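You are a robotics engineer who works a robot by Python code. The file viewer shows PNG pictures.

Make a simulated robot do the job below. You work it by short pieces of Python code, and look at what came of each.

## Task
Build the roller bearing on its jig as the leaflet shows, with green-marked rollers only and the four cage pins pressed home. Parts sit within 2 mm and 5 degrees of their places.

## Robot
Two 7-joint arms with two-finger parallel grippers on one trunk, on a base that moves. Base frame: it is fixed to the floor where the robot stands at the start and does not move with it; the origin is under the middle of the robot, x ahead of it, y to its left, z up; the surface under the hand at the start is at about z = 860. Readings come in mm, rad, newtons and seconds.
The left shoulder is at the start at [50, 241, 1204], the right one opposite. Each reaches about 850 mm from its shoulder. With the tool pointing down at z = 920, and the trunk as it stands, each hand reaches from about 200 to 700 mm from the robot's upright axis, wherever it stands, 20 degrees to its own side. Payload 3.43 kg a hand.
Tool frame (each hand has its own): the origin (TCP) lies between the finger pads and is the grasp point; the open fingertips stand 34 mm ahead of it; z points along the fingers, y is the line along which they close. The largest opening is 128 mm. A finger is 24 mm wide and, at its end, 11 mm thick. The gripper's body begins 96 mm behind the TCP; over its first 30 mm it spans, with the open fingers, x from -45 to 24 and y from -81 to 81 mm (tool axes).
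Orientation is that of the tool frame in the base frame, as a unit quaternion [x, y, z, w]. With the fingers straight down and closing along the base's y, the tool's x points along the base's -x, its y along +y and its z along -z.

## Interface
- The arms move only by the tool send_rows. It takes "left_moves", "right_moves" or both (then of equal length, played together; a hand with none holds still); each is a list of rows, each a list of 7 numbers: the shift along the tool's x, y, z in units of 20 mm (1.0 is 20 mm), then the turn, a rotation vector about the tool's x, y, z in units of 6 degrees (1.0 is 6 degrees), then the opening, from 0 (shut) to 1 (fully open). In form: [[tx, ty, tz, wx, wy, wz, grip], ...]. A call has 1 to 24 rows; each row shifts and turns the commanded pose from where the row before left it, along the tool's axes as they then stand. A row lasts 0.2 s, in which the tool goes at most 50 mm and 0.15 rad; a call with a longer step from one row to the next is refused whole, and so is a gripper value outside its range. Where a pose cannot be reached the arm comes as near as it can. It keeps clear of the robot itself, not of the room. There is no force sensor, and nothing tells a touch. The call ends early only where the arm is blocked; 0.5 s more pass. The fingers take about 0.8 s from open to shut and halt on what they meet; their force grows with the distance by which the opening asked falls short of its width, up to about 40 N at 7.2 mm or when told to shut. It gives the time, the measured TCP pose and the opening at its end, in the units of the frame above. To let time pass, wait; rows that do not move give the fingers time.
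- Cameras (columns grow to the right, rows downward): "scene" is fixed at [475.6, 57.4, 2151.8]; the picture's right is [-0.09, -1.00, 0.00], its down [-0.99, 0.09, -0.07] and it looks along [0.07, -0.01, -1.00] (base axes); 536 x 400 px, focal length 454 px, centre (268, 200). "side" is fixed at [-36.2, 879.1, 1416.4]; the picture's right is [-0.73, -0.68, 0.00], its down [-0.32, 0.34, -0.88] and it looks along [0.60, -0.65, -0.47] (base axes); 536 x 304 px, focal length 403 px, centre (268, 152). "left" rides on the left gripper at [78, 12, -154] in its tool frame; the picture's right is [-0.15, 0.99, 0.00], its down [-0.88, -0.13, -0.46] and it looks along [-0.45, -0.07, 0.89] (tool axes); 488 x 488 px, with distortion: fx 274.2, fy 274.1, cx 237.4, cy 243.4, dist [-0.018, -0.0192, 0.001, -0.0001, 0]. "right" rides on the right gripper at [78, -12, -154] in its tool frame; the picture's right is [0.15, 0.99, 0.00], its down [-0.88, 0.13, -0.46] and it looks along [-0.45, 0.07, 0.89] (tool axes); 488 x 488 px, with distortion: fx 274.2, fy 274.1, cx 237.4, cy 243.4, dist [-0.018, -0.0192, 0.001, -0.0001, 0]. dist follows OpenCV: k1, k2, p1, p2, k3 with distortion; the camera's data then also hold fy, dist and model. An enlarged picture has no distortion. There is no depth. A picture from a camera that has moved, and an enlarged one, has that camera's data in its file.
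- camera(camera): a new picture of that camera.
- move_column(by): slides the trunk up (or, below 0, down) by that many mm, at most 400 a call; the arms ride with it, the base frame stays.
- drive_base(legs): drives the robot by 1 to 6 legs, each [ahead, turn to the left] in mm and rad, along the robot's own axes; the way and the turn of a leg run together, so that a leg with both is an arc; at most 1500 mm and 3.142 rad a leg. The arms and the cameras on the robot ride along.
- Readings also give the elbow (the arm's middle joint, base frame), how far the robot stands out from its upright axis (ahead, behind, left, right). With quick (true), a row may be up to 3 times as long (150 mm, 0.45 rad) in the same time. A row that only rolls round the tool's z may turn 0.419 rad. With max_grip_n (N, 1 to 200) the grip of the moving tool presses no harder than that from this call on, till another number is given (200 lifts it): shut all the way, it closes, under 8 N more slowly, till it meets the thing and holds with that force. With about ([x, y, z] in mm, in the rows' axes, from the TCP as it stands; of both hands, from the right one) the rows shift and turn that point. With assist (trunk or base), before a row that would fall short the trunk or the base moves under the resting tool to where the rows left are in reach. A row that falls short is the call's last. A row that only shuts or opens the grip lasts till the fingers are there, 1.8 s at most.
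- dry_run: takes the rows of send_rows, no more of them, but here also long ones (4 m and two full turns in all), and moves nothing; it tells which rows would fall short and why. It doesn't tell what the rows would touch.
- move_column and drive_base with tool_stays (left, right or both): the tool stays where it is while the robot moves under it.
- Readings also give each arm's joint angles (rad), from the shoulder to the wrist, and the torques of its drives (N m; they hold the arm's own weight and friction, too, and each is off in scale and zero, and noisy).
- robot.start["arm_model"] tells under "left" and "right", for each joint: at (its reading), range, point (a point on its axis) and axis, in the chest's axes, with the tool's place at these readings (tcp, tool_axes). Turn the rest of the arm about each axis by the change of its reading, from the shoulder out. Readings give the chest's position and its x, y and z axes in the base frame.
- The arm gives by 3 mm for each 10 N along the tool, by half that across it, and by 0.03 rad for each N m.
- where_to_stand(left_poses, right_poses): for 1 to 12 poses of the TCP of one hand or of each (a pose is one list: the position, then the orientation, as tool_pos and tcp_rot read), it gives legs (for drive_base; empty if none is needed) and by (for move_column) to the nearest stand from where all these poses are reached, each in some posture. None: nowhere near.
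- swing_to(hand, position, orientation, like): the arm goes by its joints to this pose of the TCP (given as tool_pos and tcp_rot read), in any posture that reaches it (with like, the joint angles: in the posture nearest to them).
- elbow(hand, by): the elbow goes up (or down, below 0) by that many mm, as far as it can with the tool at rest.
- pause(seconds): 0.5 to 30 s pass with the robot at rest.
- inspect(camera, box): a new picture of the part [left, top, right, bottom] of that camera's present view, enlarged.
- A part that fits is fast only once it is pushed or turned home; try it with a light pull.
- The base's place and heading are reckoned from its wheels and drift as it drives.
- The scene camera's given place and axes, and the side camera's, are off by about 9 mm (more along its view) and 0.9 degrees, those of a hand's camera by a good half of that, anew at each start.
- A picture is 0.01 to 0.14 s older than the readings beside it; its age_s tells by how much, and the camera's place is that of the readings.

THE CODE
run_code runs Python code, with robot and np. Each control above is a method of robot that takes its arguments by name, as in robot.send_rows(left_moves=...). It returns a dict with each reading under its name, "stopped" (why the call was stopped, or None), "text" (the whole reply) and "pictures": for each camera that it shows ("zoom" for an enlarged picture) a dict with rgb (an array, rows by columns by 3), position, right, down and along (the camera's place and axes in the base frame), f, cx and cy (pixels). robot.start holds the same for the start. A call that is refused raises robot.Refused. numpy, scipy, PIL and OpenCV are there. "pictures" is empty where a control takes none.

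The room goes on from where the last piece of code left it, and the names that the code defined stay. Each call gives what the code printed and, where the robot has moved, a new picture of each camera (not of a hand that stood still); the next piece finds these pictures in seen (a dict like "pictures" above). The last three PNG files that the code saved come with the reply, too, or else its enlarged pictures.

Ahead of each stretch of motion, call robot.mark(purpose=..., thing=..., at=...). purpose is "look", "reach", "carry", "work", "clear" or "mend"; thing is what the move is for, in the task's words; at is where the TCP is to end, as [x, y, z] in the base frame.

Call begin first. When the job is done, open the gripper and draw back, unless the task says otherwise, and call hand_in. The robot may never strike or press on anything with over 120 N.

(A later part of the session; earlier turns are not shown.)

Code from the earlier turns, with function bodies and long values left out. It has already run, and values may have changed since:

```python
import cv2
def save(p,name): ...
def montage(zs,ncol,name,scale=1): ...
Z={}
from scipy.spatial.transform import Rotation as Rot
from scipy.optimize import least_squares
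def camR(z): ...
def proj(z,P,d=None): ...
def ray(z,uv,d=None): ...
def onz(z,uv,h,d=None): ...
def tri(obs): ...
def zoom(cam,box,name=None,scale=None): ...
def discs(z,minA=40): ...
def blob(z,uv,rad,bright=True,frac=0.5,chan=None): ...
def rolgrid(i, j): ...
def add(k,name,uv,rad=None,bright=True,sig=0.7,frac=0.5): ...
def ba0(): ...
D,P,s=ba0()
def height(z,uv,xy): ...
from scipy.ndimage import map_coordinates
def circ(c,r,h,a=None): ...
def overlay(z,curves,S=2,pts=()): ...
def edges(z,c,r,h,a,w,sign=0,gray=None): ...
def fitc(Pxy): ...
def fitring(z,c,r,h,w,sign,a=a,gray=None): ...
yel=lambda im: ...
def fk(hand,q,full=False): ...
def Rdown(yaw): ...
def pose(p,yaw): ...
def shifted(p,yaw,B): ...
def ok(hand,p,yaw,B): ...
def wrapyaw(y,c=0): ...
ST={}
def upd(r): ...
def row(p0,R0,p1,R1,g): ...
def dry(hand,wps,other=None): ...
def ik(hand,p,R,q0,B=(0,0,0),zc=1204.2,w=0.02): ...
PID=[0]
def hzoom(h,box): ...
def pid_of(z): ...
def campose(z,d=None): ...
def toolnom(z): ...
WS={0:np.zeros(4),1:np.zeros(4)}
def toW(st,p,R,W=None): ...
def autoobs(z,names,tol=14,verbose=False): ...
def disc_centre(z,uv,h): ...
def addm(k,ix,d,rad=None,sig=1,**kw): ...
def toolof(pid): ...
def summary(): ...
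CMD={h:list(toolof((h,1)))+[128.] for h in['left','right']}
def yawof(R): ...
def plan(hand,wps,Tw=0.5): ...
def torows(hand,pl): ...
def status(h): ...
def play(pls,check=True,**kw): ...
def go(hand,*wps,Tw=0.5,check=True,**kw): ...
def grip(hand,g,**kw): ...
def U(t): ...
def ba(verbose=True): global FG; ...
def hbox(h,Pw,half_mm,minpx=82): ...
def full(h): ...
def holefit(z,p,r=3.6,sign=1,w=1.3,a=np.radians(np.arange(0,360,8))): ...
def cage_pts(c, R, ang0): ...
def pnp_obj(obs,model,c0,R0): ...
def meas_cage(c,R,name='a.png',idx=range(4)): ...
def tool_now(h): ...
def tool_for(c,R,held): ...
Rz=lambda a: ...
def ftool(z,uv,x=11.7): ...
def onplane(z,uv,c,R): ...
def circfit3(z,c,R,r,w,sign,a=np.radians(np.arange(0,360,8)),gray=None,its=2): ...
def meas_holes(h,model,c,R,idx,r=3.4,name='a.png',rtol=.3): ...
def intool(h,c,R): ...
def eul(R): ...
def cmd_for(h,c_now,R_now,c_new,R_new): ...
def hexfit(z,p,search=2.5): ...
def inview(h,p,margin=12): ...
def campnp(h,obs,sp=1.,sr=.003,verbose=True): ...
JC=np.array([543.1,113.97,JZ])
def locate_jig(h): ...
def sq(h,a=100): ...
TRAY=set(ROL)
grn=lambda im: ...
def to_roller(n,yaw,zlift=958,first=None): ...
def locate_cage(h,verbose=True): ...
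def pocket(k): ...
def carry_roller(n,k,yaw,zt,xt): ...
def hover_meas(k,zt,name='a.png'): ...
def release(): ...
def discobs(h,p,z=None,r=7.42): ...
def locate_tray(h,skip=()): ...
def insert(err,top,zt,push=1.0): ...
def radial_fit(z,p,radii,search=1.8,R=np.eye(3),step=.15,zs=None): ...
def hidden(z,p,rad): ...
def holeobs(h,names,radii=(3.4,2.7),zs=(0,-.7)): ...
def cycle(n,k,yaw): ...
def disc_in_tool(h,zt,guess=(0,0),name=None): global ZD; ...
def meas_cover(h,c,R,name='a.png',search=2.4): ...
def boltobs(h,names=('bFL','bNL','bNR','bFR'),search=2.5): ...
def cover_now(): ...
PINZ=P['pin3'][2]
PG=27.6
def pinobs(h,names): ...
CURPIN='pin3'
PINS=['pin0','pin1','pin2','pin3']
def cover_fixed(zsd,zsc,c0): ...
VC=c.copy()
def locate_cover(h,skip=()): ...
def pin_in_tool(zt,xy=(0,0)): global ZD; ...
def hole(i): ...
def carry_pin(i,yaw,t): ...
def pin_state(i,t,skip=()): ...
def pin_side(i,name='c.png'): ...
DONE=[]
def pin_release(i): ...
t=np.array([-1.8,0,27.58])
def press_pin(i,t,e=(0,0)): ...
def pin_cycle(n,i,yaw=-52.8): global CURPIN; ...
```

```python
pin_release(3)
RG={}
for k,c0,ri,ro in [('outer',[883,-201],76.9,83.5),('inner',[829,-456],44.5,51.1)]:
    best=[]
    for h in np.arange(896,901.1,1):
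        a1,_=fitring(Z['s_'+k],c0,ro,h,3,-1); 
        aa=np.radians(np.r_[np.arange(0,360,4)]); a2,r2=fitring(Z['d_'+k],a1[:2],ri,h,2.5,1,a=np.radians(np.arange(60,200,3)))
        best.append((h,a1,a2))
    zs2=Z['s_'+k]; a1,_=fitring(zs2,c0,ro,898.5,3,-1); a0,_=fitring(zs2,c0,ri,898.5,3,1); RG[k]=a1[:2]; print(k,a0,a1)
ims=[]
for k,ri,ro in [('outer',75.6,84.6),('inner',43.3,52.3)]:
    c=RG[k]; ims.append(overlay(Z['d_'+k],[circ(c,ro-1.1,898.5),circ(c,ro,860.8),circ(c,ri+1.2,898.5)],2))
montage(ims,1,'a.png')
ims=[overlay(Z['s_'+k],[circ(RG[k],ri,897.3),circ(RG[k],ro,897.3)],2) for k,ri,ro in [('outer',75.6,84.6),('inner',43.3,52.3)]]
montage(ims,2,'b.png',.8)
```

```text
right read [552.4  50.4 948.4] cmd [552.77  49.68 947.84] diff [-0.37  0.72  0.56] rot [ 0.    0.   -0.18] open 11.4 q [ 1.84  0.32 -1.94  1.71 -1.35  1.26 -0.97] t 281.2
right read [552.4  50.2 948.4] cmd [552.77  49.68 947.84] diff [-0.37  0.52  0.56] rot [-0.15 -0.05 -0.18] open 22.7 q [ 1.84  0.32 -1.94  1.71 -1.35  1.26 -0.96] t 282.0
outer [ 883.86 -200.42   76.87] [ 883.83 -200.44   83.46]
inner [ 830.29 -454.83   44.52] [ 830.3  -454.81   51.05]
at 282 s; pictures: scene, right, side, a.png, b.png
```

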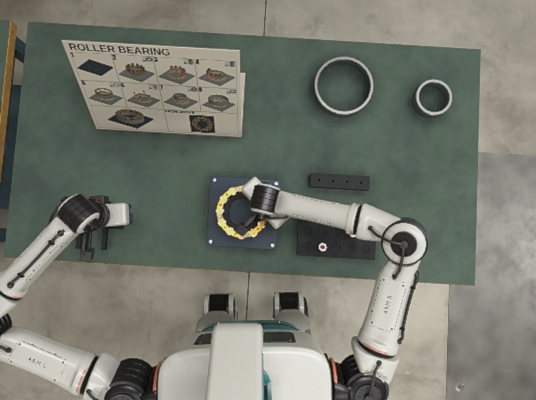

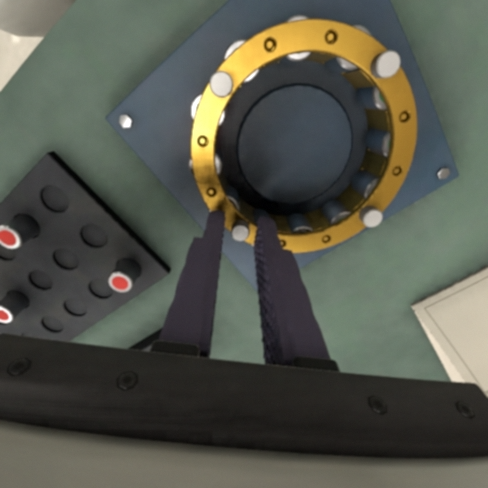

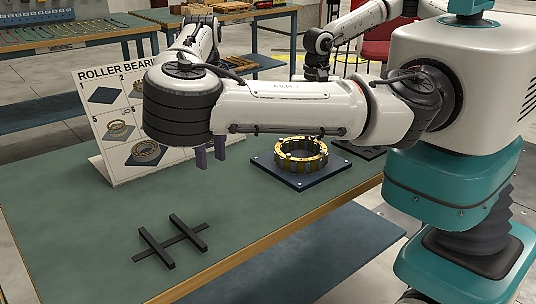

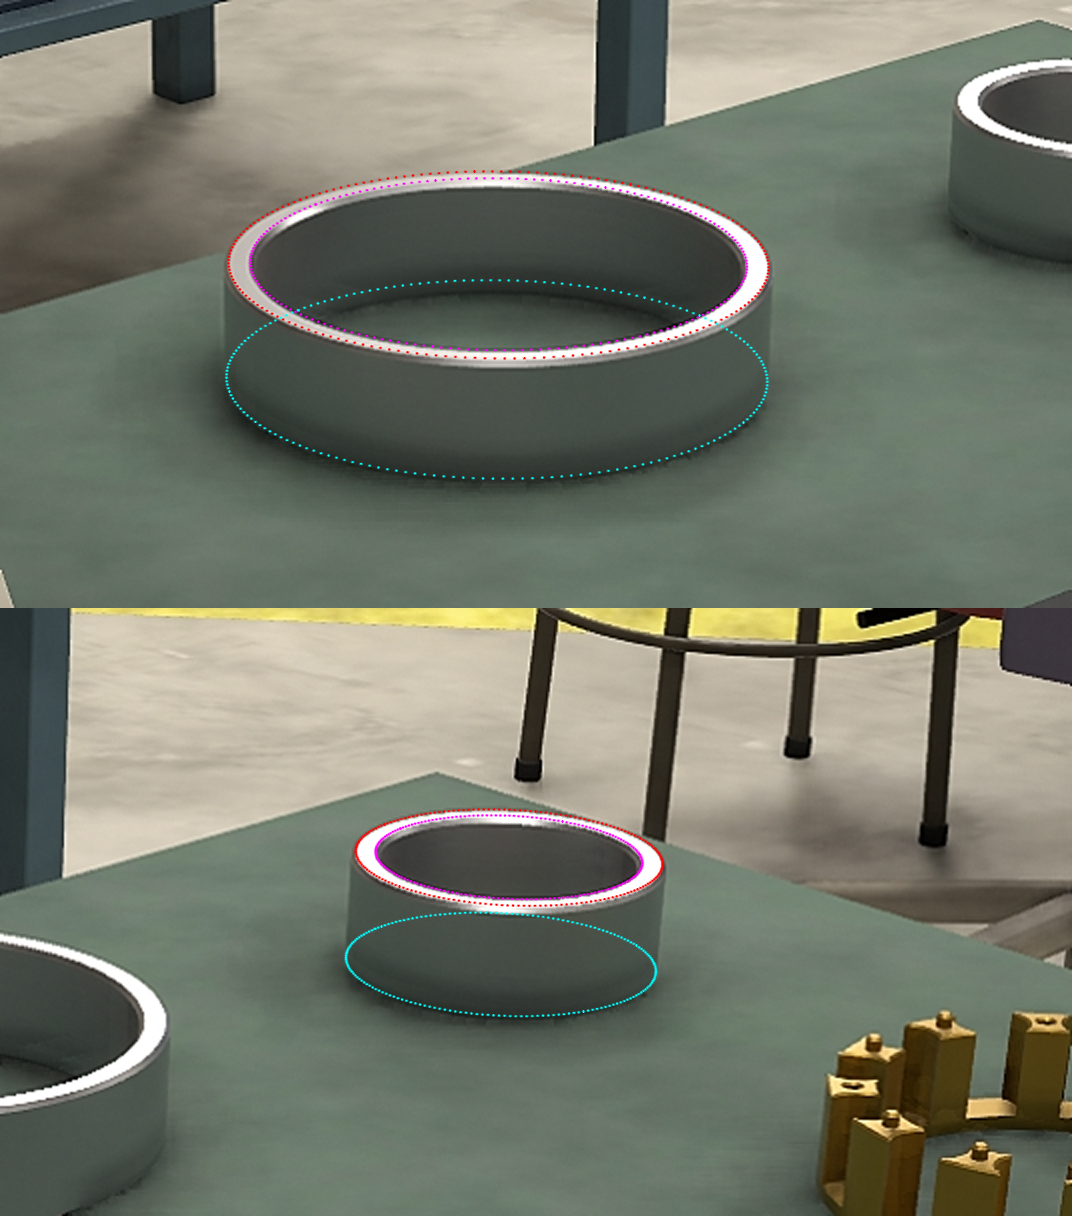

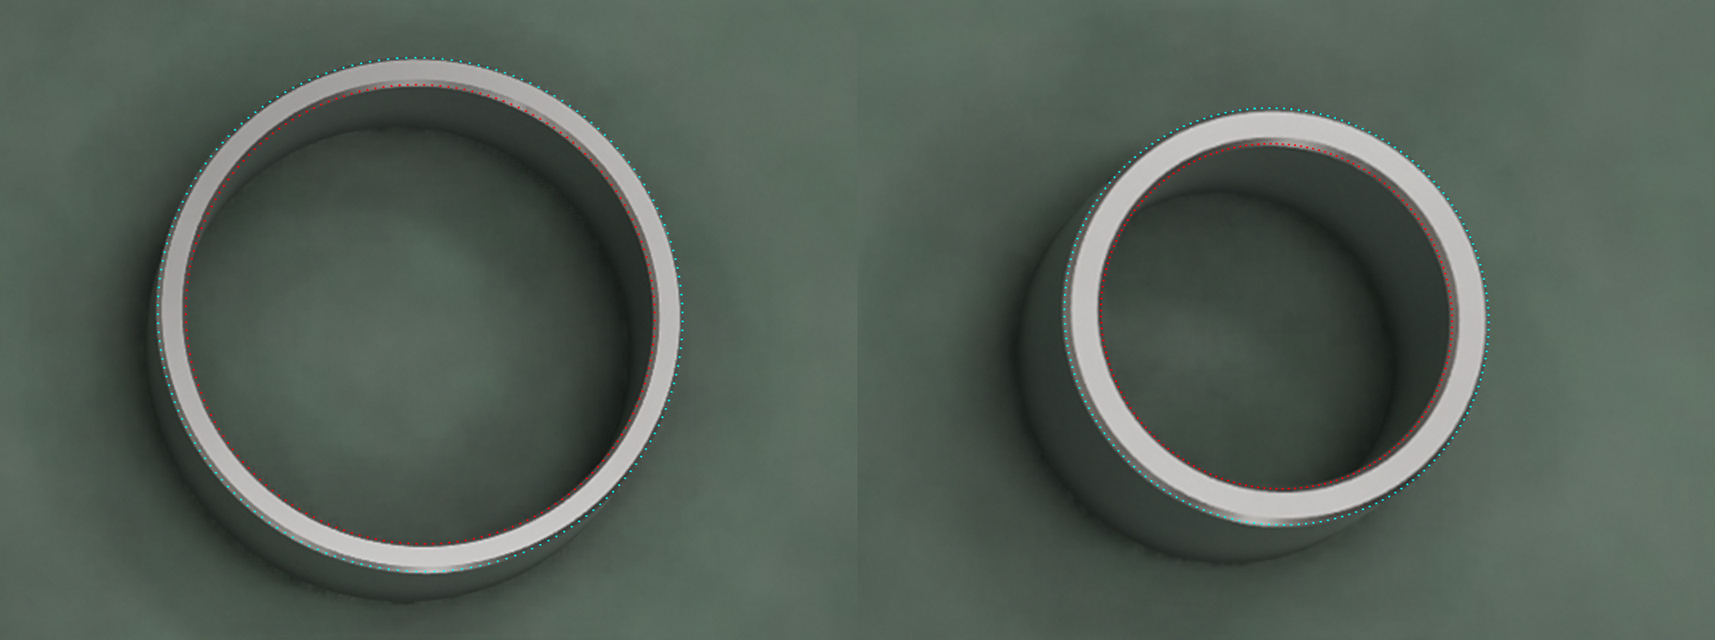

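```python
def Rl(yaw,lean=0,tilt=0): return Rz(yaw)@Rot.from_euler('y',-lean,degrees=True).as_matrix()@Rot.from_euler('x',tilt,degrees=True).as_matrix()@np.diag([-1.,1,-1])
RT=897.5; RH=37.3
qR=ST['right']['q']; qL=ST['left']['q']
def inner_pose(c,top,yaw,lean,D=21):
    R=Rl(yaw,lean); l=np.radians(lean); x_rear=-D*np.tan(l); x_front=23*np.cos(l)
    corner=np.array([c[0],c[1],top-D])+U(yaw)*(-(x_rear+x_front)/2)   # lowest (rear) tip corner
    return corner-R@[11.5,0,34],R
def two_poses(c,top,yaw,lean,tilt,D=7):
    out={}
    for h,s in(('left',1),('right',-1)):
        R=Rl(yaw,lean,-s*tilt); l=np.radians(lean)
        w=np.array([c[0],c[1],top-D])+s*80.2*U(yaw+90)
        out[h]=(w-R@[5,0,33],R)
    return out
for B in [(192,126,5.4),(200,127,8),(205,128,11)]:
    print(B)
    for lean in(15,20):
        p,R=inner_pose(RG['inner'],RT,-31,lean); print(' inner',lean,*ik('right',p,R,qR,B,1202.3))
    for y in (-10,20):
        p,R=inner_pose(JC,909.6,y,18); print(' inner@jig',y,*ik('right',p,R,qR,B,1202.3))
    print(' hook',*ik('right',[838,-140,915],Rl(-10,0),qR,B,1202.3))
    for c,top,y in [((738,-8),RT,-12),((738,-8),RT+60,-12),(JC,918,0)]:
        tp_=two_poses(c,top,y,10,10)
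        for h,q0 in(('left',qL),('right',qR)): print(' two',h,tp_[h][0],*ik(h,*tp_[h],q0,B,1202.3))
print(two_poses((738,-8),RT,0,0,10))
zs0=dict(robot.start['pictures']['scene'],cam='scene'); print('leaflet',onz(zs0,[(241,137),(96,128),(244,72)],861),onz(zs0,[(240,50)],1040),'pinblock',onz(zs0,[(310,173),(370,177)],879))
```

```text
(192, 126, 5.4)
 inner 15 [ 1.55  0.89 -1.92  0.53 -1.33  1.13 -2.87] 0.1 [ 260. -470. 1192.]
 inner 20 [ 1.62  1.   -2.    0.79 -1.42  1.   -2.7 ] 0.1 [ 232. -493. 1203.]
 inner@jig -10 [ 1.89  0.18 -2.02  2.19 -1.79  1.27 -0.84] 0.0 [ 345. -278. 1291.]
 inner@jig 20 [ 1.91  0.32 -2.07  2.29 -1.92  1.12 -1.34] 0.0 [ 336. -322. 1292.]
 hook [ 1.61  0.53 -1.91  0.81 -1.32  1.37 -2.62] 0.1 [ 328. -380. 1207.]
 two left [755.16  76.2  923.37] [ 1.55 -0.1  -1.74  0.92  1.68 -1.18  0.69] 0.1 [ 356.  191. 1193.]
 two right [719.43 -91.9  923.37] [ 1.83  0.96 -2.07  1.8  -1.57  1.03 -2.02] 0.0 [ 239. -484. 1242.]
 two left [755.16  76.2  983.37] [ 1.66 -0.09 -1.69  0.94  1.73 -1.27  0.7 ] 0.1 [ 356.  194. 1226.]
 two right [719.43 -91.9  983.37] [ 1.91  0.98 -1.98  1.81 -1.49  1.18 -2.05] 0.0 [ 230. -489. 1257.]
 two left [542.38 199.9  943.87] [ 1.62  0.54 -1.73  2.2   1.35 -1.27  1.59] 0.0 [ 326.  383. 1212.]
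 two right [542.38  28.04 943.87] [ 1.92  0.8  -2.06  2.4  -1.79  1.08 -1.43] 0.0 [ 269. -450. 1272.]
(200, 127, 8)
 inner 15 [ 1.61  1.04 -1.97  0.71 -1.36  1.1  -2.79] 0.1 [ 223. -499. 1201.]
 inner 20 [ 1.68  1.13 -2.05  0.91 -1.46  0.99 -2.65] 0.1 [ 199. -514. 1209.]
 inner@jig -10 [ 1.89  0.21 -2.03  2.25 -1.8   1.29 -0.77] 0.0 [ 344. -288. 1291.]
 inner@jig 20 [ 1.91  0.35 -2.08  2.35 -1.95  1.15 -1.27] 0.0 [ 334. -332. 1291.]
 hook [ 1.65  0.65 -1.94  0.97 -1.33  1.34 -2.55] 0.0 [ 307. -415. 1215.]
 two left [755.16  76.2  923.37] [ 1.55 -0.16 -1.74  0.89  1.68 -1.19  0.68] 0.1 [ 353.  172. 1192.]
 two right [719.43 -91.9  923.37] [ 1.85  1.05 -2.09  1.88 -1.61  1.04 -1.99] 0.0 [ 214. -502. 1240.]
 two left [755.16  76.2  983.37] [ 1.65 -0.15 -1.69  0.91  1.74 -1.27  0.68] 0.1 [ 353.  175. 1225.]
 two right [719.43 -91.9  983.37] [ 1.94  1.08 -1.99  1.89 -1.52  1.19 -2.02] 0.0 [ 204. -506. 1252.]
 two left [542.38 199.9  943.87] [ 1.61  0.49 -1.72  2.19  1.35 -1.27  1.58] 0.0 [ 333.  368. 1212.]
 two right [542.38  28.04 943.87] [ 1.93  0.86 -2.08  2.47 -1.82  1.1  -1.38] 0.0 [ 255. -465. 1268.]
(205, 128, 11)
 inner 15 [ 1.66  1.17 -2.02  0.83 -1.39  1.09 -2.76] 0.1 [ 188. -519. 1206.]
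 inner 20 [ 1.73  1.25 -2.08  1.   -1.5   0.99 -2.63] 0.0 [ 165. -530. 1211.]
 inner@jig -10 [ 1.89  0.25 -2.04  2.3  -1.81  1.31 -0.71] 0.0 [ 342. -300. 1290.]
 inner@jig 20 [ 1.91  0.4  -2.09  2.41 -1.97  1.18 -1.21] 0.0 [ 330. -344. 1289.]
 hook [ 1.68  0.77 -1.97  1.09 -1.35  1.32 -2.5 ] 0.0 [ 284. -445. 1220.]
 two left [755.16  76.2  923.37] [ 1.54 -0.24 -1.73  0.82  1.69 -1.19  0.63] 0.1 [ 346.  148. 1190.]
 two right [719.43 -91.9  923.37] [ 1.87  1.16 -2.1   1.95 -1.65  1.07 -1.96] 0.0 [ 186. -519. 1234.]
 two left [755.16  76.2  983.37] [ 1.65 -0.23 -1.69  0.84  1.75 -1.28  0.64] 0.1 [ 346.  150. 1223.]
 two right [719.43 -91.9  983.37] [ 1.95  1.19 -1.99  1.96 -1.55  1.23 -2.  ] 0.0 [ 176. -522. 1244.]
 two left [542.38 199.9  943.87] [ 1.61  0.43 -1.71  2.16  1.36 -1.27  1.56] 0.0 [ 340.  351. 1211.]
 two right [542.38  28.04 943.87] [ 1.91  0.93 -2.06  2.5  -1.83  1.15 -1.37] 5.2 [ 241. -480. 1259.]
{'left': (array([743.  ,  77.93, 923.  ]), array([[-1.  ,  0.  ,  0.  ],
       [ 0.  ,  0.98, -0.17],
       [ 0.  , -0.17, -0.98]])), 'right': (array([743.  , -93.93, 923.  ]), array([[-1.  ,  0.  ,  0.  ],
       [ 0.  ,  0.98,  0.17],
       [ 0.  ,  0.17, -0.98]]))}
leaflet [[764.02 105.56 861.  ]
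 [821.8  524.07 861.  ]
 [956.9   82.88 861.  ]] [[ 949.08   85.72 1040.  ]] pinblock [[ 641.38  -84.18  879.  ]
 [ 617.03 -254.44  879.  ]]
at 282 s; pictures: none, as the robot has not moved
```

```python
pI,RI=inner_pose(RG['inner'],RT,-32,19)
robot.mark(purpose='reach',thing='inner ring',at=list(pI))
cur=CMD['right'][0]
go('right',([cur[0],cur[1],990],None,None,120),([660,-300,1030],Rl(-42,8),52,220),Tw=.5)
full('right'); before={h:(ST[h]['p'].copy(),ST[h]['R'].copy()) for h in('left','right')}; b0=np.array(ST['robot x, y, heading'])
r=robot.drive_base(legs=[[70,0.14]]); upd(r); PID[0]+=1; b1=np.array(ST['robot x, y, heading']); print(r['text'])
dth=np.degrees(b1[2]-b0[2]); D=Rz(dth)
for h in CMD:
    CMD[h][0]=D@(CMD[h][0]-[b0[0],b0[1],0])+[b1[0],b1[1],0]; CMD[h][1]=D@CMD[h][1]; status(h)
STAND=2; WS[2]=np.zeros(4)
```

```text
right read [ 659.1 -301.3 1029.2] cmd [ 660. -300. 1030.] diff [-0.9 -1.3 -0.8] rot [ 0.11 -0.03 -0.06] open 55.3 q [ 1.93  0.88 -1.96  1.31 -1.45  1.47 -2.06] t 285.4
clock: 286.7
left_tool_pos: [571.7, 480.8, 1030.1]
left_tcp_rot: [-0.07, 0.998, 0.001, -0.001]
left_opening: 39.9
left_joint angles: [1.944, 1.169, -1.806, 1.958, 1.745, -1.621, 0.831]
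left_joint torques: [7.79, -2.45, 5.72, -2.82, -0.04, -0.15, -0.04]
left_elbow: [328.0, 653.7, 1248.7]
right_tool_pos: [782.3, -219.6, 1027.9]
right_tcp_rot: [0.294, 0.953, -0.022, 0.065]
right_opening: 52.4
right_joint angles: [1.932, 0.874, -1.955, 1.312, -1.445, 1.466, -2.061]
right_joint torques: [14.65, -3.02, 5.92, -1.94, -0.2, -0.04, -0.02]
right_elbow: [479.0, -320.9, 1266.6]
trunk travel left (down, up): [-372.0, 29.0]
robot x, y, heading: [189.3, 125.9, 0.085]
stands out: [612.0, 280.0, 585.0, 534.0]
chest position: [191.1, 124.2, 1201.2]
chest axes: [[0.9965, 0.0838, -0.0006], [-0.0838, 0.9965, -0.0003], [0.0006, 0.0004, 1.0]]
left read [ 571.7  480.8 1030.1] cmd [ 565.6  477.7 1030. ] diff [6.1 3.1 0.1] rot [ 0.11  0.12 -0.11] open 39.9 q [ 1.94  1.17 -1.81  1.96  1.75 -1.62  0.83] t 286.7
right read [ 782.3 -219.6 1027.9] cmd [ 781.34 -218.78 1030.  ] diff [ 0.96 -0.82 -2.1 ] rot [-0.1   0.23 -0.44] open 52.4 q [ 1.93  0.87 -1.96  1.31 -1.45  1.47 -2.06] t 286.7
at 287 s; pictures: scene, right, left, side, 1439_zoom.png
```

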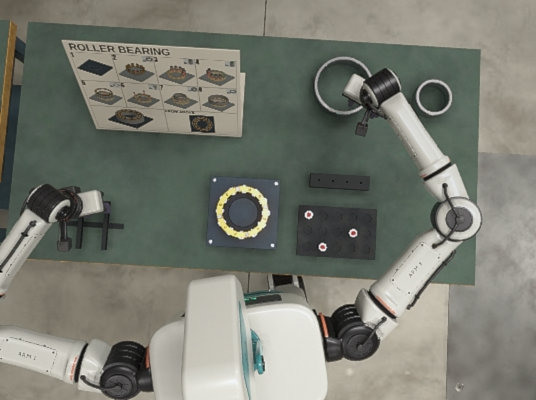

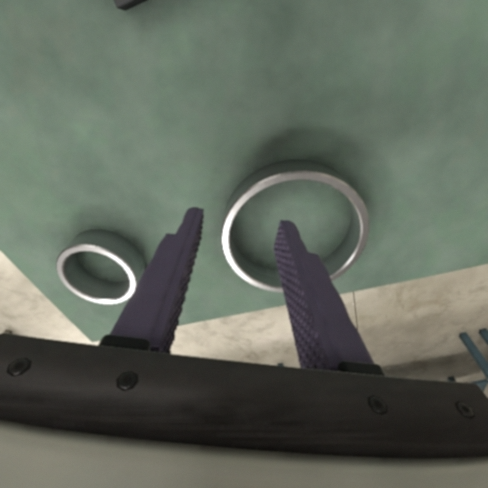

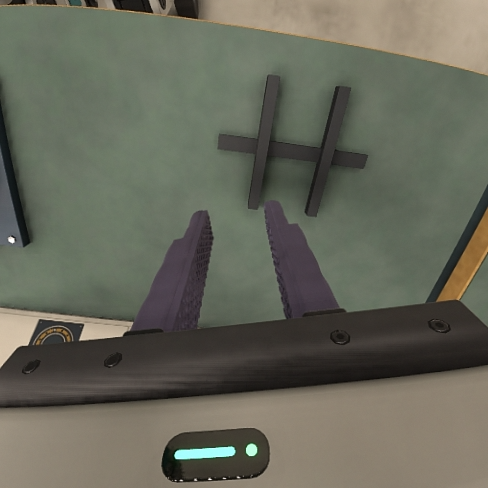

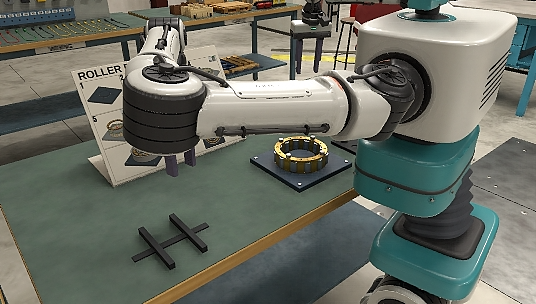

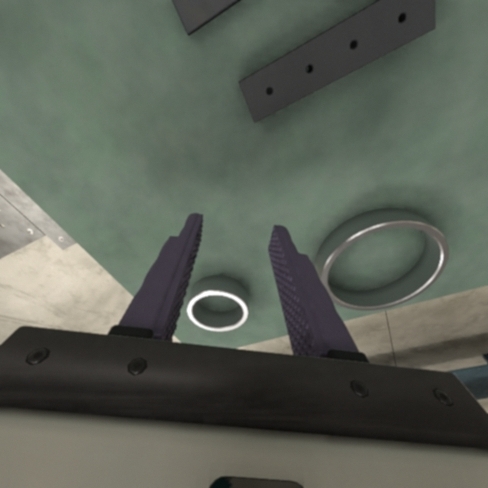

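```python
for h in CMD: CMD[h][0]=ST[h]['p']-{'right':np.array([-.3,-.6,-1.0]),'left':np.array([.3,2.5,-.5])}[h]; 
CMD['right'][1]=Rz(-.2)@CMD['right'][1]
full('right')
zo=hbox('right',[*RG['outer'],RT],100); zi=hbox('right',[*RG['inner'],RT],62)
ims=[overlay(zo,[circ(RG['outer'],76.87,RT)[::2],circ(RG['outer'],83.46,RT)[::2]],2),overlay(zi,[circ(RG['inner'],44.52,RT)[::2],circ(RG['inner'],51.05,RT)[::2]],2)]
montage(ims,2,'a.png',.85)
z1=hbox('right',[*(RG['outer']+80*U(170)[:2]),RT],15); z2=hbox('right',[*(RG['outer']+80*U(260)[:2]),RT],15); z3=hbox('right',[*(RG['outer']+80*U(60)[:2]),RT],15)
montage([z1,z2,z3],3,'b.png',1)
```

```text
at 287 s; pictures: a.png, b.png
```

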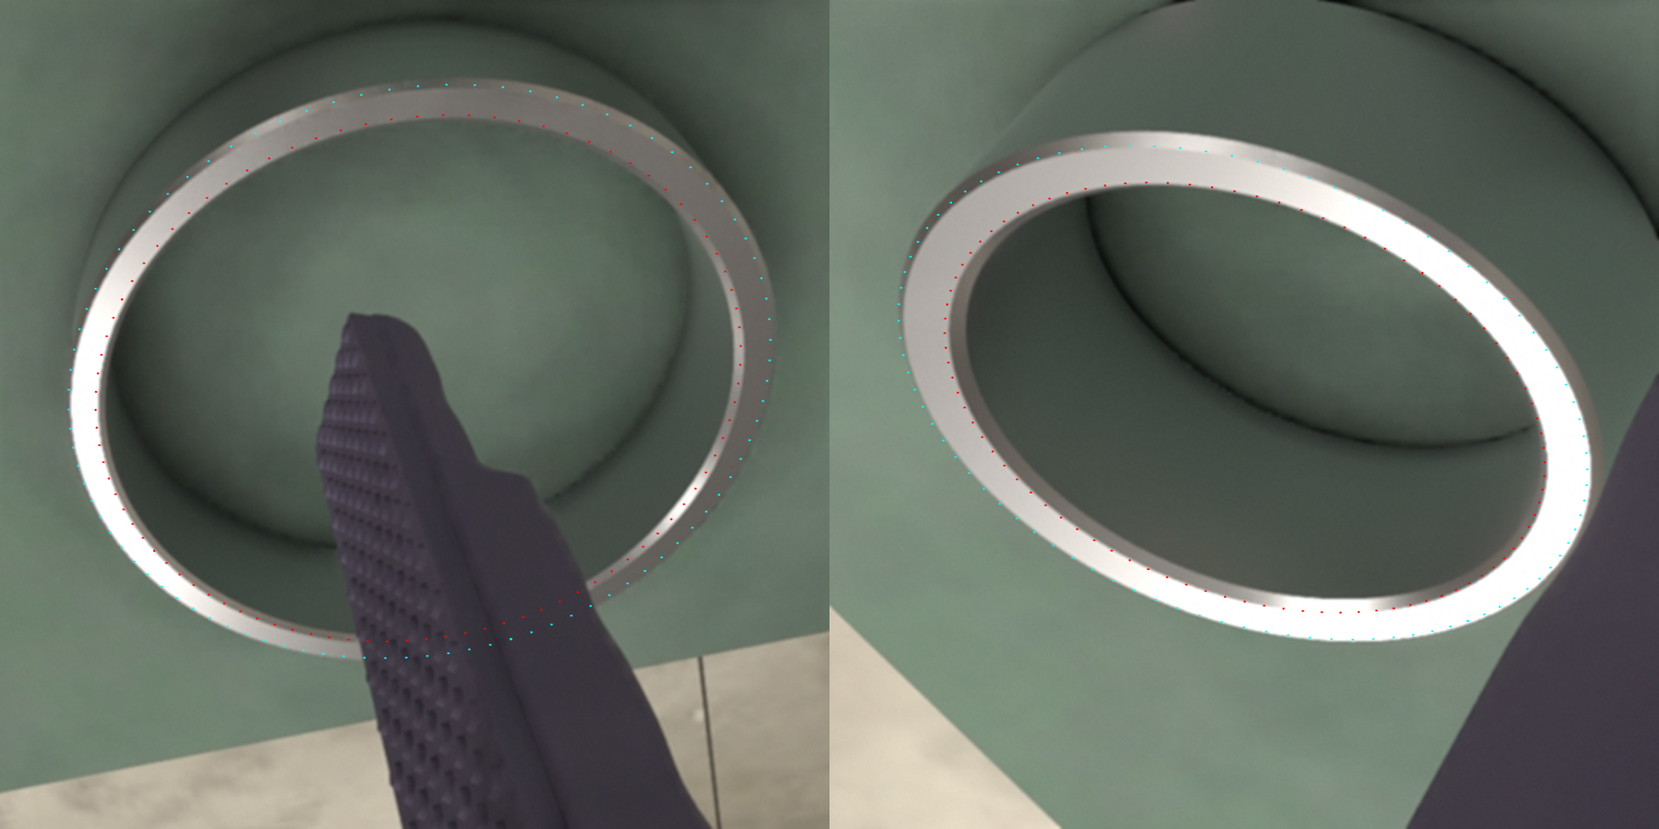

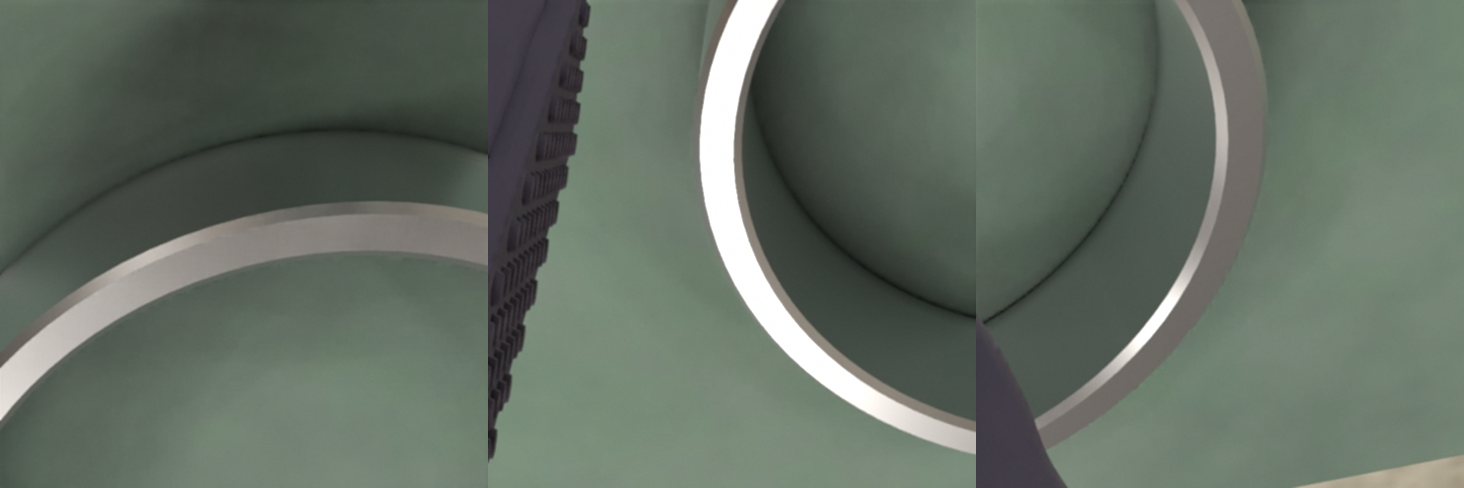

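```python
RING={'inner':[44.52,51.05,1.6],'outer':[76.87,83.46,1.6]}
def ring_circles(k,par=None):
    ri,ro,ch=par if par is not None else RING[k]; return [(ri,0),(ro,0),(ri-ch,-ch),(ro+ch,-ch)]
def ring_edges(zs,k,c,R,w,par=None,only=None):
    out=[]; a=np.radians(np.arange(0,360,2.)); d=np.c_[np.cos(a),np.sin(a),0*a]@R.T; t=np.linspace(-w,w,int(w*20)+1)
    for z in zs:
        if 'gs' not in z:
            im=cv2.GaussianBlur(z['rgb'].astype(float),(0,0),.8); z['gs']=im
            m=((im[...,2]>im[...,1]+5)&(im[...,0]>im[...,1]+1)&(im.max(2)<135)&(im[...,2]>im[...,0])).astype(np.uint8); m=cv2.morphologyEx(m,cv2.MORPH_OPEN,np.ones((5,5))); z['fm']=cv2.dilate(m,np.ones((11,11)))
        im=z['gs']; H,W=im.shape[:2]; C,_=campose(z)
        for ci,(r,dz) in enumerate(ring_circles(k,par)):
            if only is not None and ci not in only: continue
            Q=c+dz*R[:,2]+(r+t)[None,:,None]*d[:,None,:]; uv=proj(z,Q.reshape(-1,3)).reshape(len(a),len(t),2)
            ok=(uv.min((1,2))>2)&(uv[...,0].max(1)<W-2)&(uv[...,1].max(1)<H-2)
            if ci>=2:
                nrm=(d*(1 if ci==3 else -1)+R[:,2])/1.414; v=C-Q[:,len(t)//2]; v/=np.linalg.norm(v,axis=1)[:,None]; ok&=(nrm*v).sum(1)>.55
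            if not ok.any(): continue
            idx=np.nonzero(ok)[0]; u=uv[idx]; co=[u[...,1]-.5,u[...,0]-.5]
            pr=np.stack([map_coordinates(im[...,j],co,order=1) for j in range(3)],-1); g=np.linalg.norm(np.gradient(pr,axis=1),axis=2)
            pxs=np.linalg.norm(u[:,1]-u[:,0],axis=1); g=cv2.GaussianBlur(g,(5,1),1.2)/pxs[:,None]
            for n,i in enumerate(idx):
                j=np.argmax(g[n]); 
                if j==0 or j==len(t)-1 or g[n,j]<4 or z['fm'][int(u[n,j,1]),int(u[n,j,0])]: continue
                ww=np.clip(g[n]-.8*g[n,j],0,None); ww[np.abs(np.arange(len(t))-j)>4]=0
                out.append((z,ci,(u[n]*ww[:,None]).sum(0)/ww.sum(),min(g[n,j],25)))
    return out
def ring_fit(zs,k,c,R,dof='xy',ws=(1.5,.8,.6),fitpar=False,prior=None):
    par=list(RING[k]); c=np.array(c,float)
    for it,w in enumerate(ws):
        E=ring_edges(zs,k,c,R,w,par,only=[0,1] if w>1 else None); Cs=[];Vs=[]
        for z in zs:
            uu=[e[2] for e in E if e[0] is z]
            if uu: C,v=ray(z,np.array(uu)); Cs.append(np.tile(C,(len(v),1))); Vs.append(v)
        Cs=np.vstack(Cs);Vs=np.vstack(Vs); ci=np.array([e[1] for e in E]); wt=np.sqrt(np.array([e[3] for e in E])/25)
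        def un(x):
            cc=c+[x[0],x[1],x[2] if 'z' in dof else 0]; RR=Rot.from_rotvec([x[3]/100,x[4]/100,0]).as_matrix()@R if 't' in dof else R
            return cc,RR,(np.array(par)+x[5:] if fitpar and w<=1 else par)
        def f(x):
            cc,RR,pp=un(x); cs=np.array(ring_circles(k,pp))[ci]; n=RR[:,2]; s=((cc-Cs)@n+cs[:,1])/(Vs@n); q=(Cs+Vs*s[:,None]-cc)@RR
            return np.r_[(np.hypot(q[:,0],q[:,1])-cs[:,0])*wt,x*.01]
        s=least_squares(f,np.zeros(8),loss='cauchy',f_scale=.12); c,R,par=un(s.x)
    return c,R,list(par),len(E),float(np.median(np.abs(s.fun[:-8])))
def ring_zooms(h,k,c,R=np.eye(3),n=6):
    r=np.mean(RING[k][:2]); out=[]
    for i in range(n):
        p=np.array(c)+R@(r*U(360*i/n+15))
        if inview(h,p,0): out.append(hbox(h,p,r*np.sin(np.pi/n)*1.15))
    return out
for k in RING:
    zs=ring_zooms('right',k,[*RG[k],RT]); print(k,len(zs),ring_fit(zs,k,[*RG[k],RT],np.eye(3),'xy',fitpar=True)[::1])
    res=ring_fit(zs,k,[*RG[k],RT],np.eye(3),'xyzt'); print(res[0],eul(res[1]),res[3:])
    res=ring_fit([Z['s_'+k],Z['d_'+k]],k,[*RG[k],RT],np.eye(3),'xyz'); print('fixed cams',res[0],res[3:])
```

```text
inner 6 (array([ 830.83, -454.48,  897.5 ]), array([[1., 0., 0.],
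       [0., 1., 0.],
       [0., 0., 1.]]), [np.float64(44.47916571141373), np.float64(51.11424401567669), np.float64(1.5726400678603458)], 1718, 0.048565590896750166)
[ 830.82 -454.49  897.51] [ 0.03 -0.08 -0.  ] (1717, 0.0411684999524482)
fixed cams [ 830.51 -455.13  897.74] (841, 0.052784897817048204)
outer 6 (array([ 884.9, -200.1,  897.5]), array([[1., 0., 0.],
       [0., 1., 0.],
       [0., 0., 1.]]), [np.float64(77.01259023920262), np.float64(83.56472392018537), np.float64(1.6066492273247328)], 648, 0.03637525010170606)
[ 884.61 -200.08  897.9 ] [ 0.04 -0.03  0.  ] (649, 0.03751824564760462)
fixed cams [ 884.1  -200.58  897.7 ] (869, 0.07555785160920436)
at 287 s; pictures: 1457_zoom.png, 1458_zoom.png, 1459_zoom.png
```

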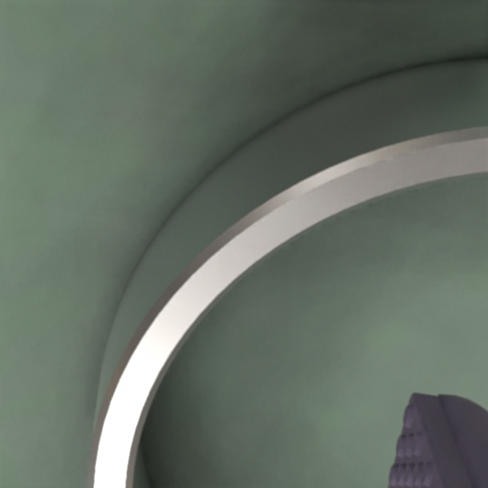

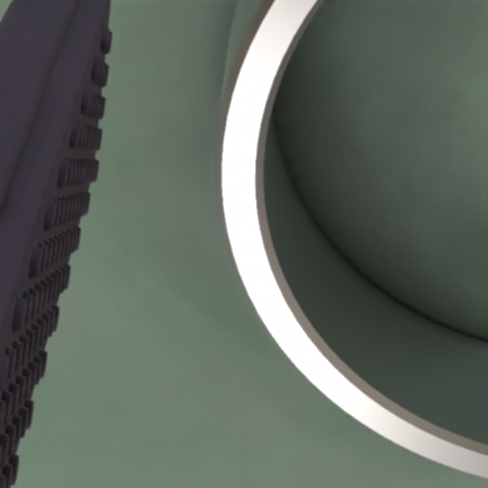

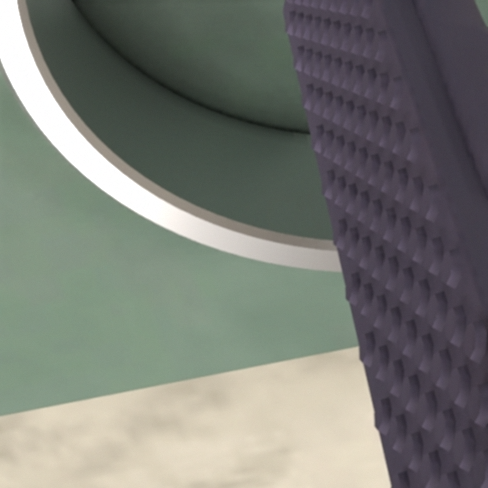

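```python
WS[2]=np.array([-.4,-.55,0,0]); RT=897.7; RG={'inner':np.array([830.5,-455.1]),'outer':np.array([884.1,-200.6])}
RING={'inner':[44.5,51.1,1.6],'outer':[76.92,83.5,1.6]}
for h in CMD: CMD[h][0]=CMD[h][0]+WS[2][:3]
pI,RI=inner_pose(RG['inner'],RT,-32,19,20)
robot.mark(purpose='reach',thing='inner ring',at=list(pI))
go('right',(pI+[-6,4,62],RI,46,200),(pI+[0,0,30],None,None,110),(pI,None,None,55),Tw=.5)
def ring_in_hand(h,k,c,R=np.eye(3),dof='xyzt',n=6):
    zs=ring_zooms(h,k,c,R,n); c1,R1,_,ne,res=ring_fit(zs,k,c,R,'xy',ws=(3,1.5)); c1,R1,_,ne,res=ring_fit(zs,k,c1,R,dof,ws=(1.5,1.0,.8,.6))
    print(k,'ring',c1,eul(R1)[:2],ne,round(res,3)); global ZR; ZR=zs; return c1,R1
full('right'); c,R=ring_in_hand('right','inner',[*RG['inner'],RT]); tp,tR=tool_now('right'); print('tool-ring error',(tp-c)-(pI-[*RG['inner'],RT]))
```

```text
right read [ 823.8 -451.5  913.9] cmd [ 824.03 -451.06  913.59] diff [-0.23 -0.44  0.31] rot [ 0.27  0.12 -0.33] open 45.5 q [ 1.59  0.95 -1.94  0.72 -1.42  1.05 -2.72] t 289.8
inner ring [ 830.62 -454.99  898.09] [-0.   -0.17] 509 0.043
tool-ring error [ 0.02 -0.41 -0.7 ]
at 290 s; pictures: scene, right, side, 1466_zoom.png, 1467_zoom.png, 1468_zoom.png
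```

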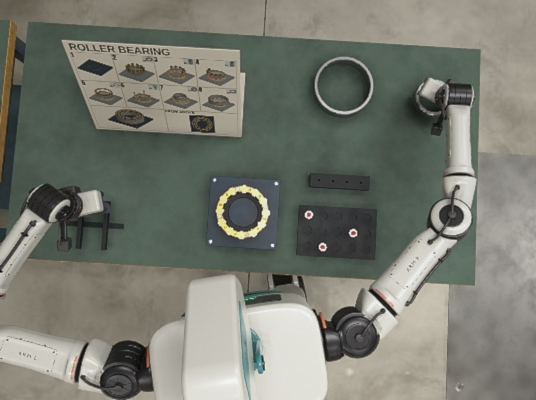

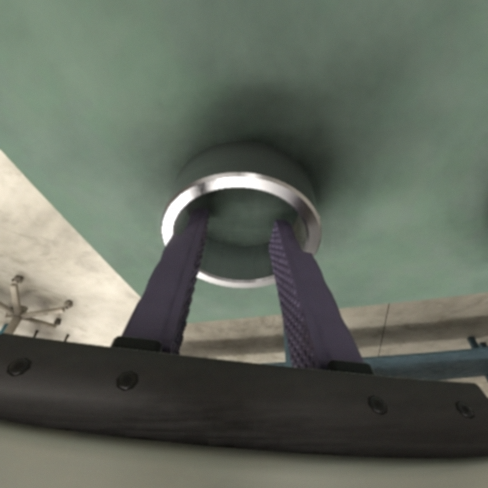

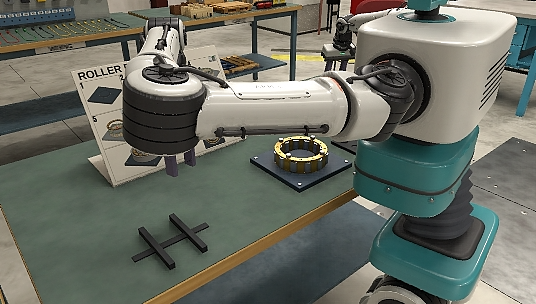

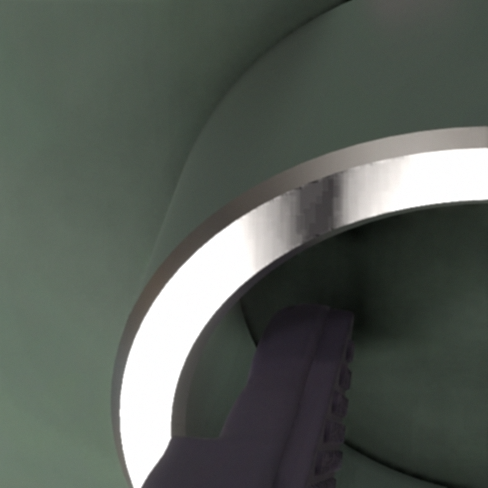

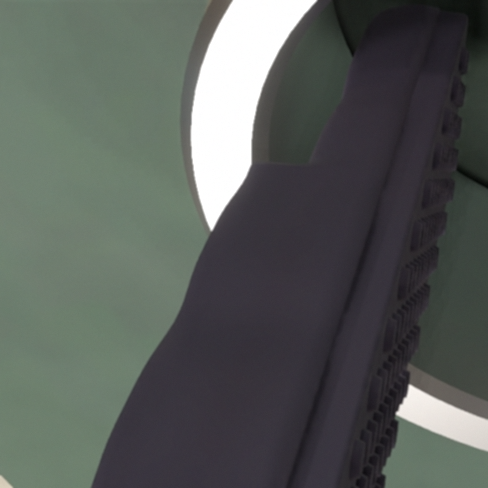

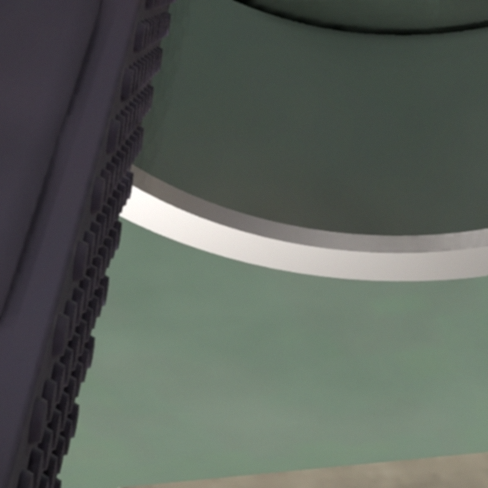

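```python
grip('right',128)
full('right'); c,R=ring_in_hand('right','inner',c); HELD=intool('right',c,R); print(HELD[0])
robot.mark(purpose='carry',thing='inner ring',at=[JC[0]-7,JC[1],926])
cur=CMD['right'][0]
go('right',(cur+[0,0,10],None,None,30),(cur+[-14,8,32],None,None,60),Tw=.5)
full('right'); tp,tR=tool_now('right'); c,R=ring_in_hand('right','inner',tp+tR@HELD[0],tR@HELD[1]); H2=intool('right',c,R); print(H2[0],np.degrees(np.cross(HELD[1][:,2],H2[1][:,2])),ST['right']['tau'])
```

```text
right read [ 824.2 -451.1  913.8] cmd [ 824.03 -451.06  913.59] diff [ 0.17 -0.04  0.21] rot [ 0.22  0.01 -0.21] open 63.3 q [ 1.59  0.96 -1.94  0.72 -1.43  1.04 -2.72] t 295.3
inner ring [ 830.64 -454.97  898.  ] [-0.01 -0.16] 518 0.041
[-1.93 -0.18 16.72]
right read [ 811.1 -441.4  941.6] cmd [ 810.03 -443.06  945.59] diff [ 1.07  1.66 -3.99] rot [ 0.07  0.29 -0.26] open 63.3 q [ 1.7   1.04 -1.96  0.91 -1.51  1.1  -2.61] t 298.2
inner ring [ 816.31 -445.95  927.13] [0.18 0.49] 534 0.066
[-1.25 -0.82 15.19] [ 0.01  0.41 -0.  ] [17.5  -2.26  7.09 -2.55 -0.52 -0.8  -0.04]
at 298 s; pictures: scene, right, side, 1484_zoom.png, 1485_zoom.png, 1486_zoom.png
```

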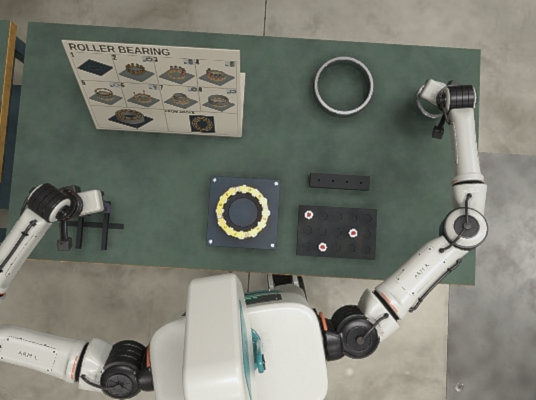

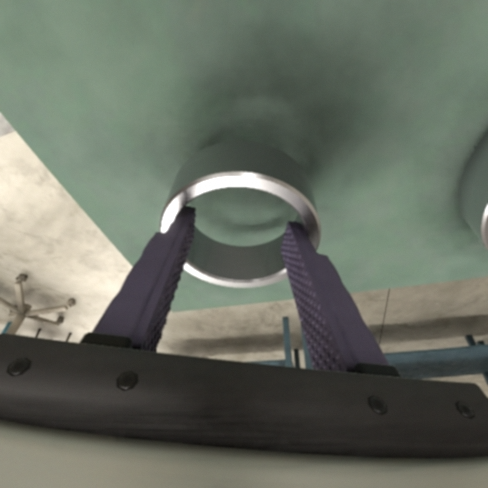

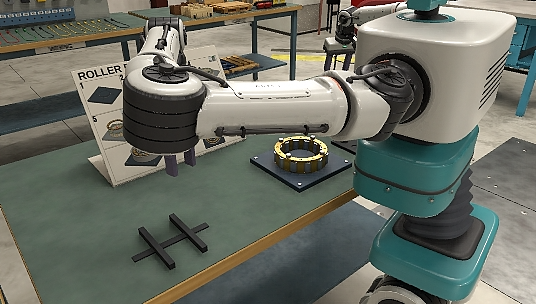

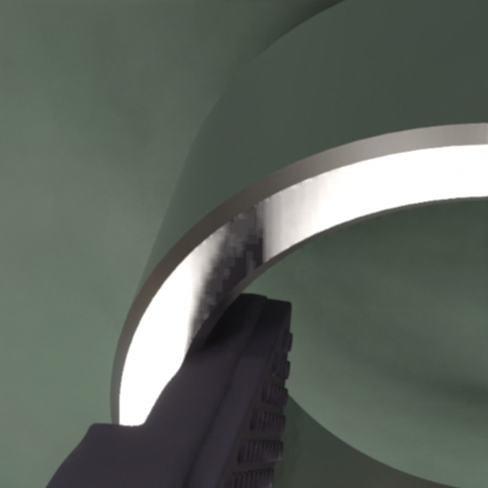

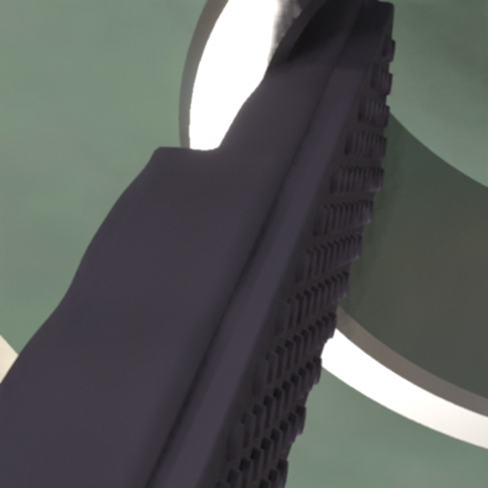

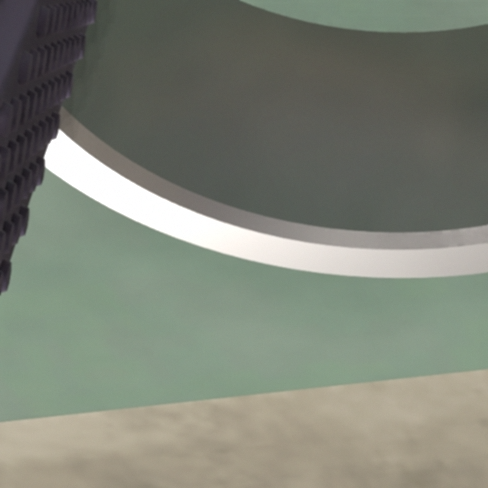

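```python
def ring_overlay(zs,k,c,R,name,S=1):
    cs=[c+dz*R[:,2]+np.array([R@(r*U(t)) for t in np.arange(0,360,1.5)]) for r,dz in ring_circles(k)]
    montage([overlay(z,cs,S) for z in zs],3,name)
c0,R0=tp+tR@HELD[0],tR@HELD[1]
c,R,_,ne,res=ring_fit(ZR,'inner',c0,R0,'xyzt',ws=(.7,.6,.5)); H2=intool('right',c,R); print(H2[0],np.degrees(np.cross(HELD[1][:,2],H2[1][:,2])),ne,res,eul(R))
ring_overlay(ZR,'inner',c0,R0,'a.png')
```

```text
[-1.26 -0.82 15.21] [ 0.01  0.4  -0.  ] 528 0.06490153407794919 [ 0.17  0.49 -0.15]
at 298 s; pictures: a.png
```

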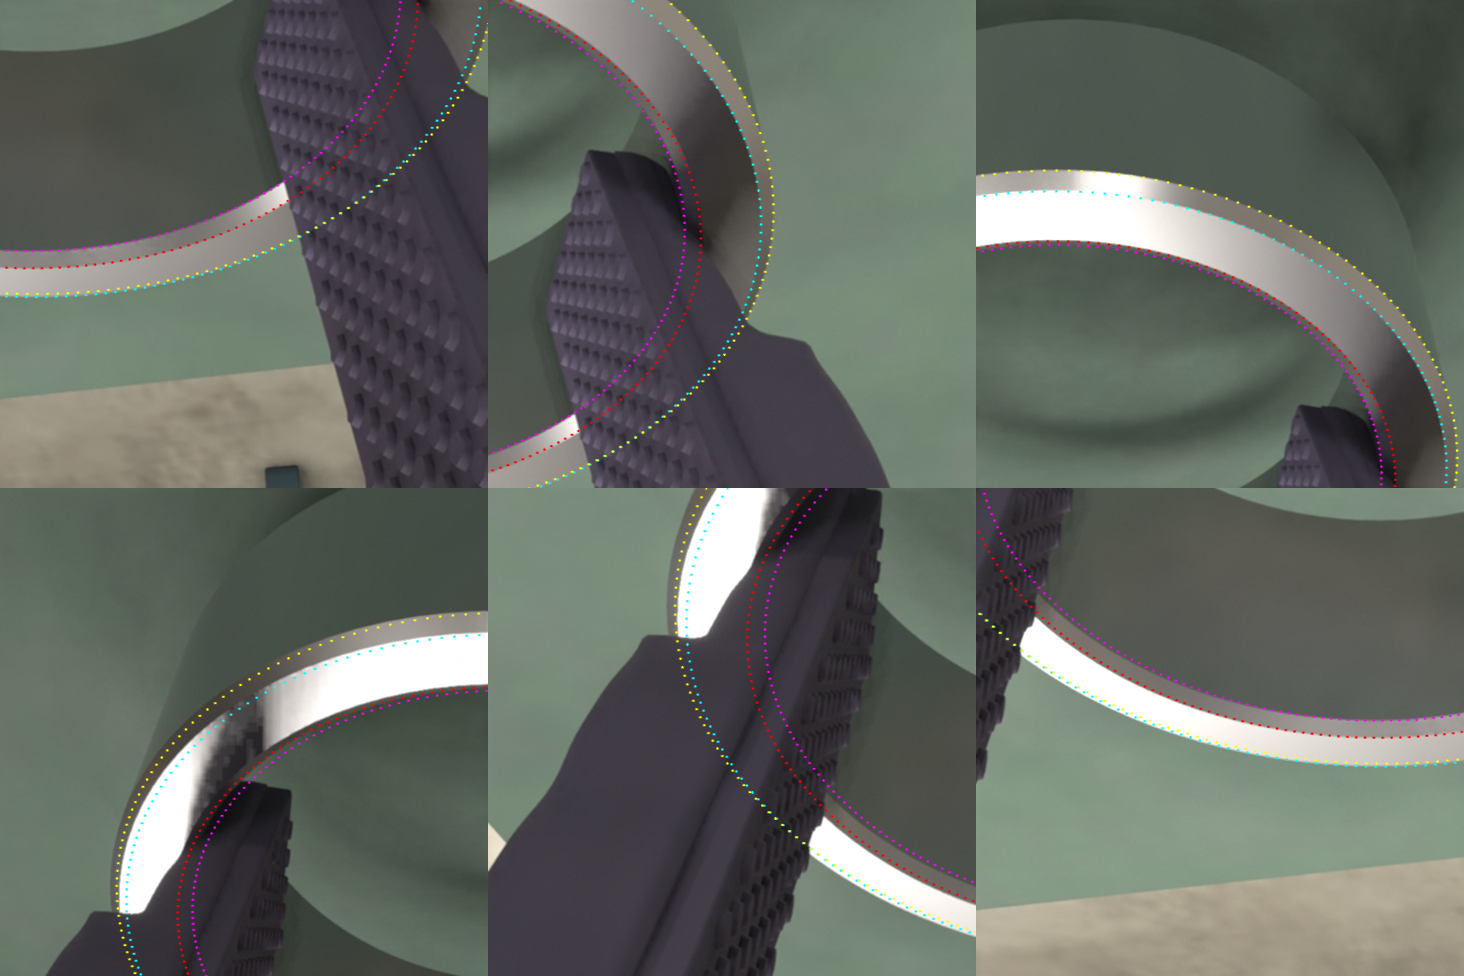

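```python
HELD=((HELD[0]+H2[0])/2,H2[1])
def level(R,yaw_extra=0):
    n=R[:,2]; ax=np.cross(n,[0,0,1.]); return Rz(yaw_extra)@Rot.from_rotvec(ax).as_matrix()@R
c,R=tp+tR@HELD[0],tR@HELD[1]; Rt_=level(R,40)
IC=np.array([543.25,114.25])
p1,R1=cmd_for('right',c,R,np.array([*IC,RH+940]),Rt_); p2,_=cmd_for('right',c,R,np.array([*IC,RH+911]),Rt_)
cur=CMD['right'][0]
plr=plan('right',[([cur[0]-45,cur[1]+75,p1[2]],None,None,110),(p1+[4,-8,0],R1,None,160),(p1-[0,0,6],None,None,60),(p2,None,None,35)],.7)
pll=plan('left',[([690,270,1060],Rl(-17,10,-10),26,120)],.6)
print(len(plr),p2)
play({'right':plr,'left':pll})
ob,bo=locate_cover('right',DONE); tp,tR=tool_now('right'); c,R=ring_in_hand('right','inner',tp+tR@HELD[0],tR@HELD[1]); print(intool('right',c,R)[0])
ring_overlay(ZR,'inner',c,R,'a.png')
zsd=zoom('side',(255,112,344,163),'c.png',2); zsc=zoom('scene',(200,180,289,247),'b.png',2)
```

```text
29 [535.9  111.97 967.32]
right read [537.6 111.9 964.4] cmd [535.9  111.97 967.32] diff [ 1.7  -0.07 -2.92] rot [ 0.03  0.1  -0.06] open 63.5 q [ 1.85  0.33 -1.86  2.27 -1.82  1.36 -1.21] t 307.8
left read [ 687.6  272.3 1057.8] cmd [ 690.  270. 1060.] diff [-2.4  2.3 -2.2] rot [0.23 0.21 0.02] open 26.1 q [ 1.84  0.6  -1.67  1.61  1.83 -1.38  0.6 ] t 307.8
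pnp n=6 shift [0.23 0.83 0.65] [-0.15 -0.03  0.22] res 3.76 tool-cmd [ 1.85  0.95 -1.94]
inner ring [544.78 113.74 950.23] [-0.61 -0.88] 468 0.054
[-1.64 -0.19 16.64]
at 312 s; pictures: scene, right, left, side, a.png, c.png, b.png
```

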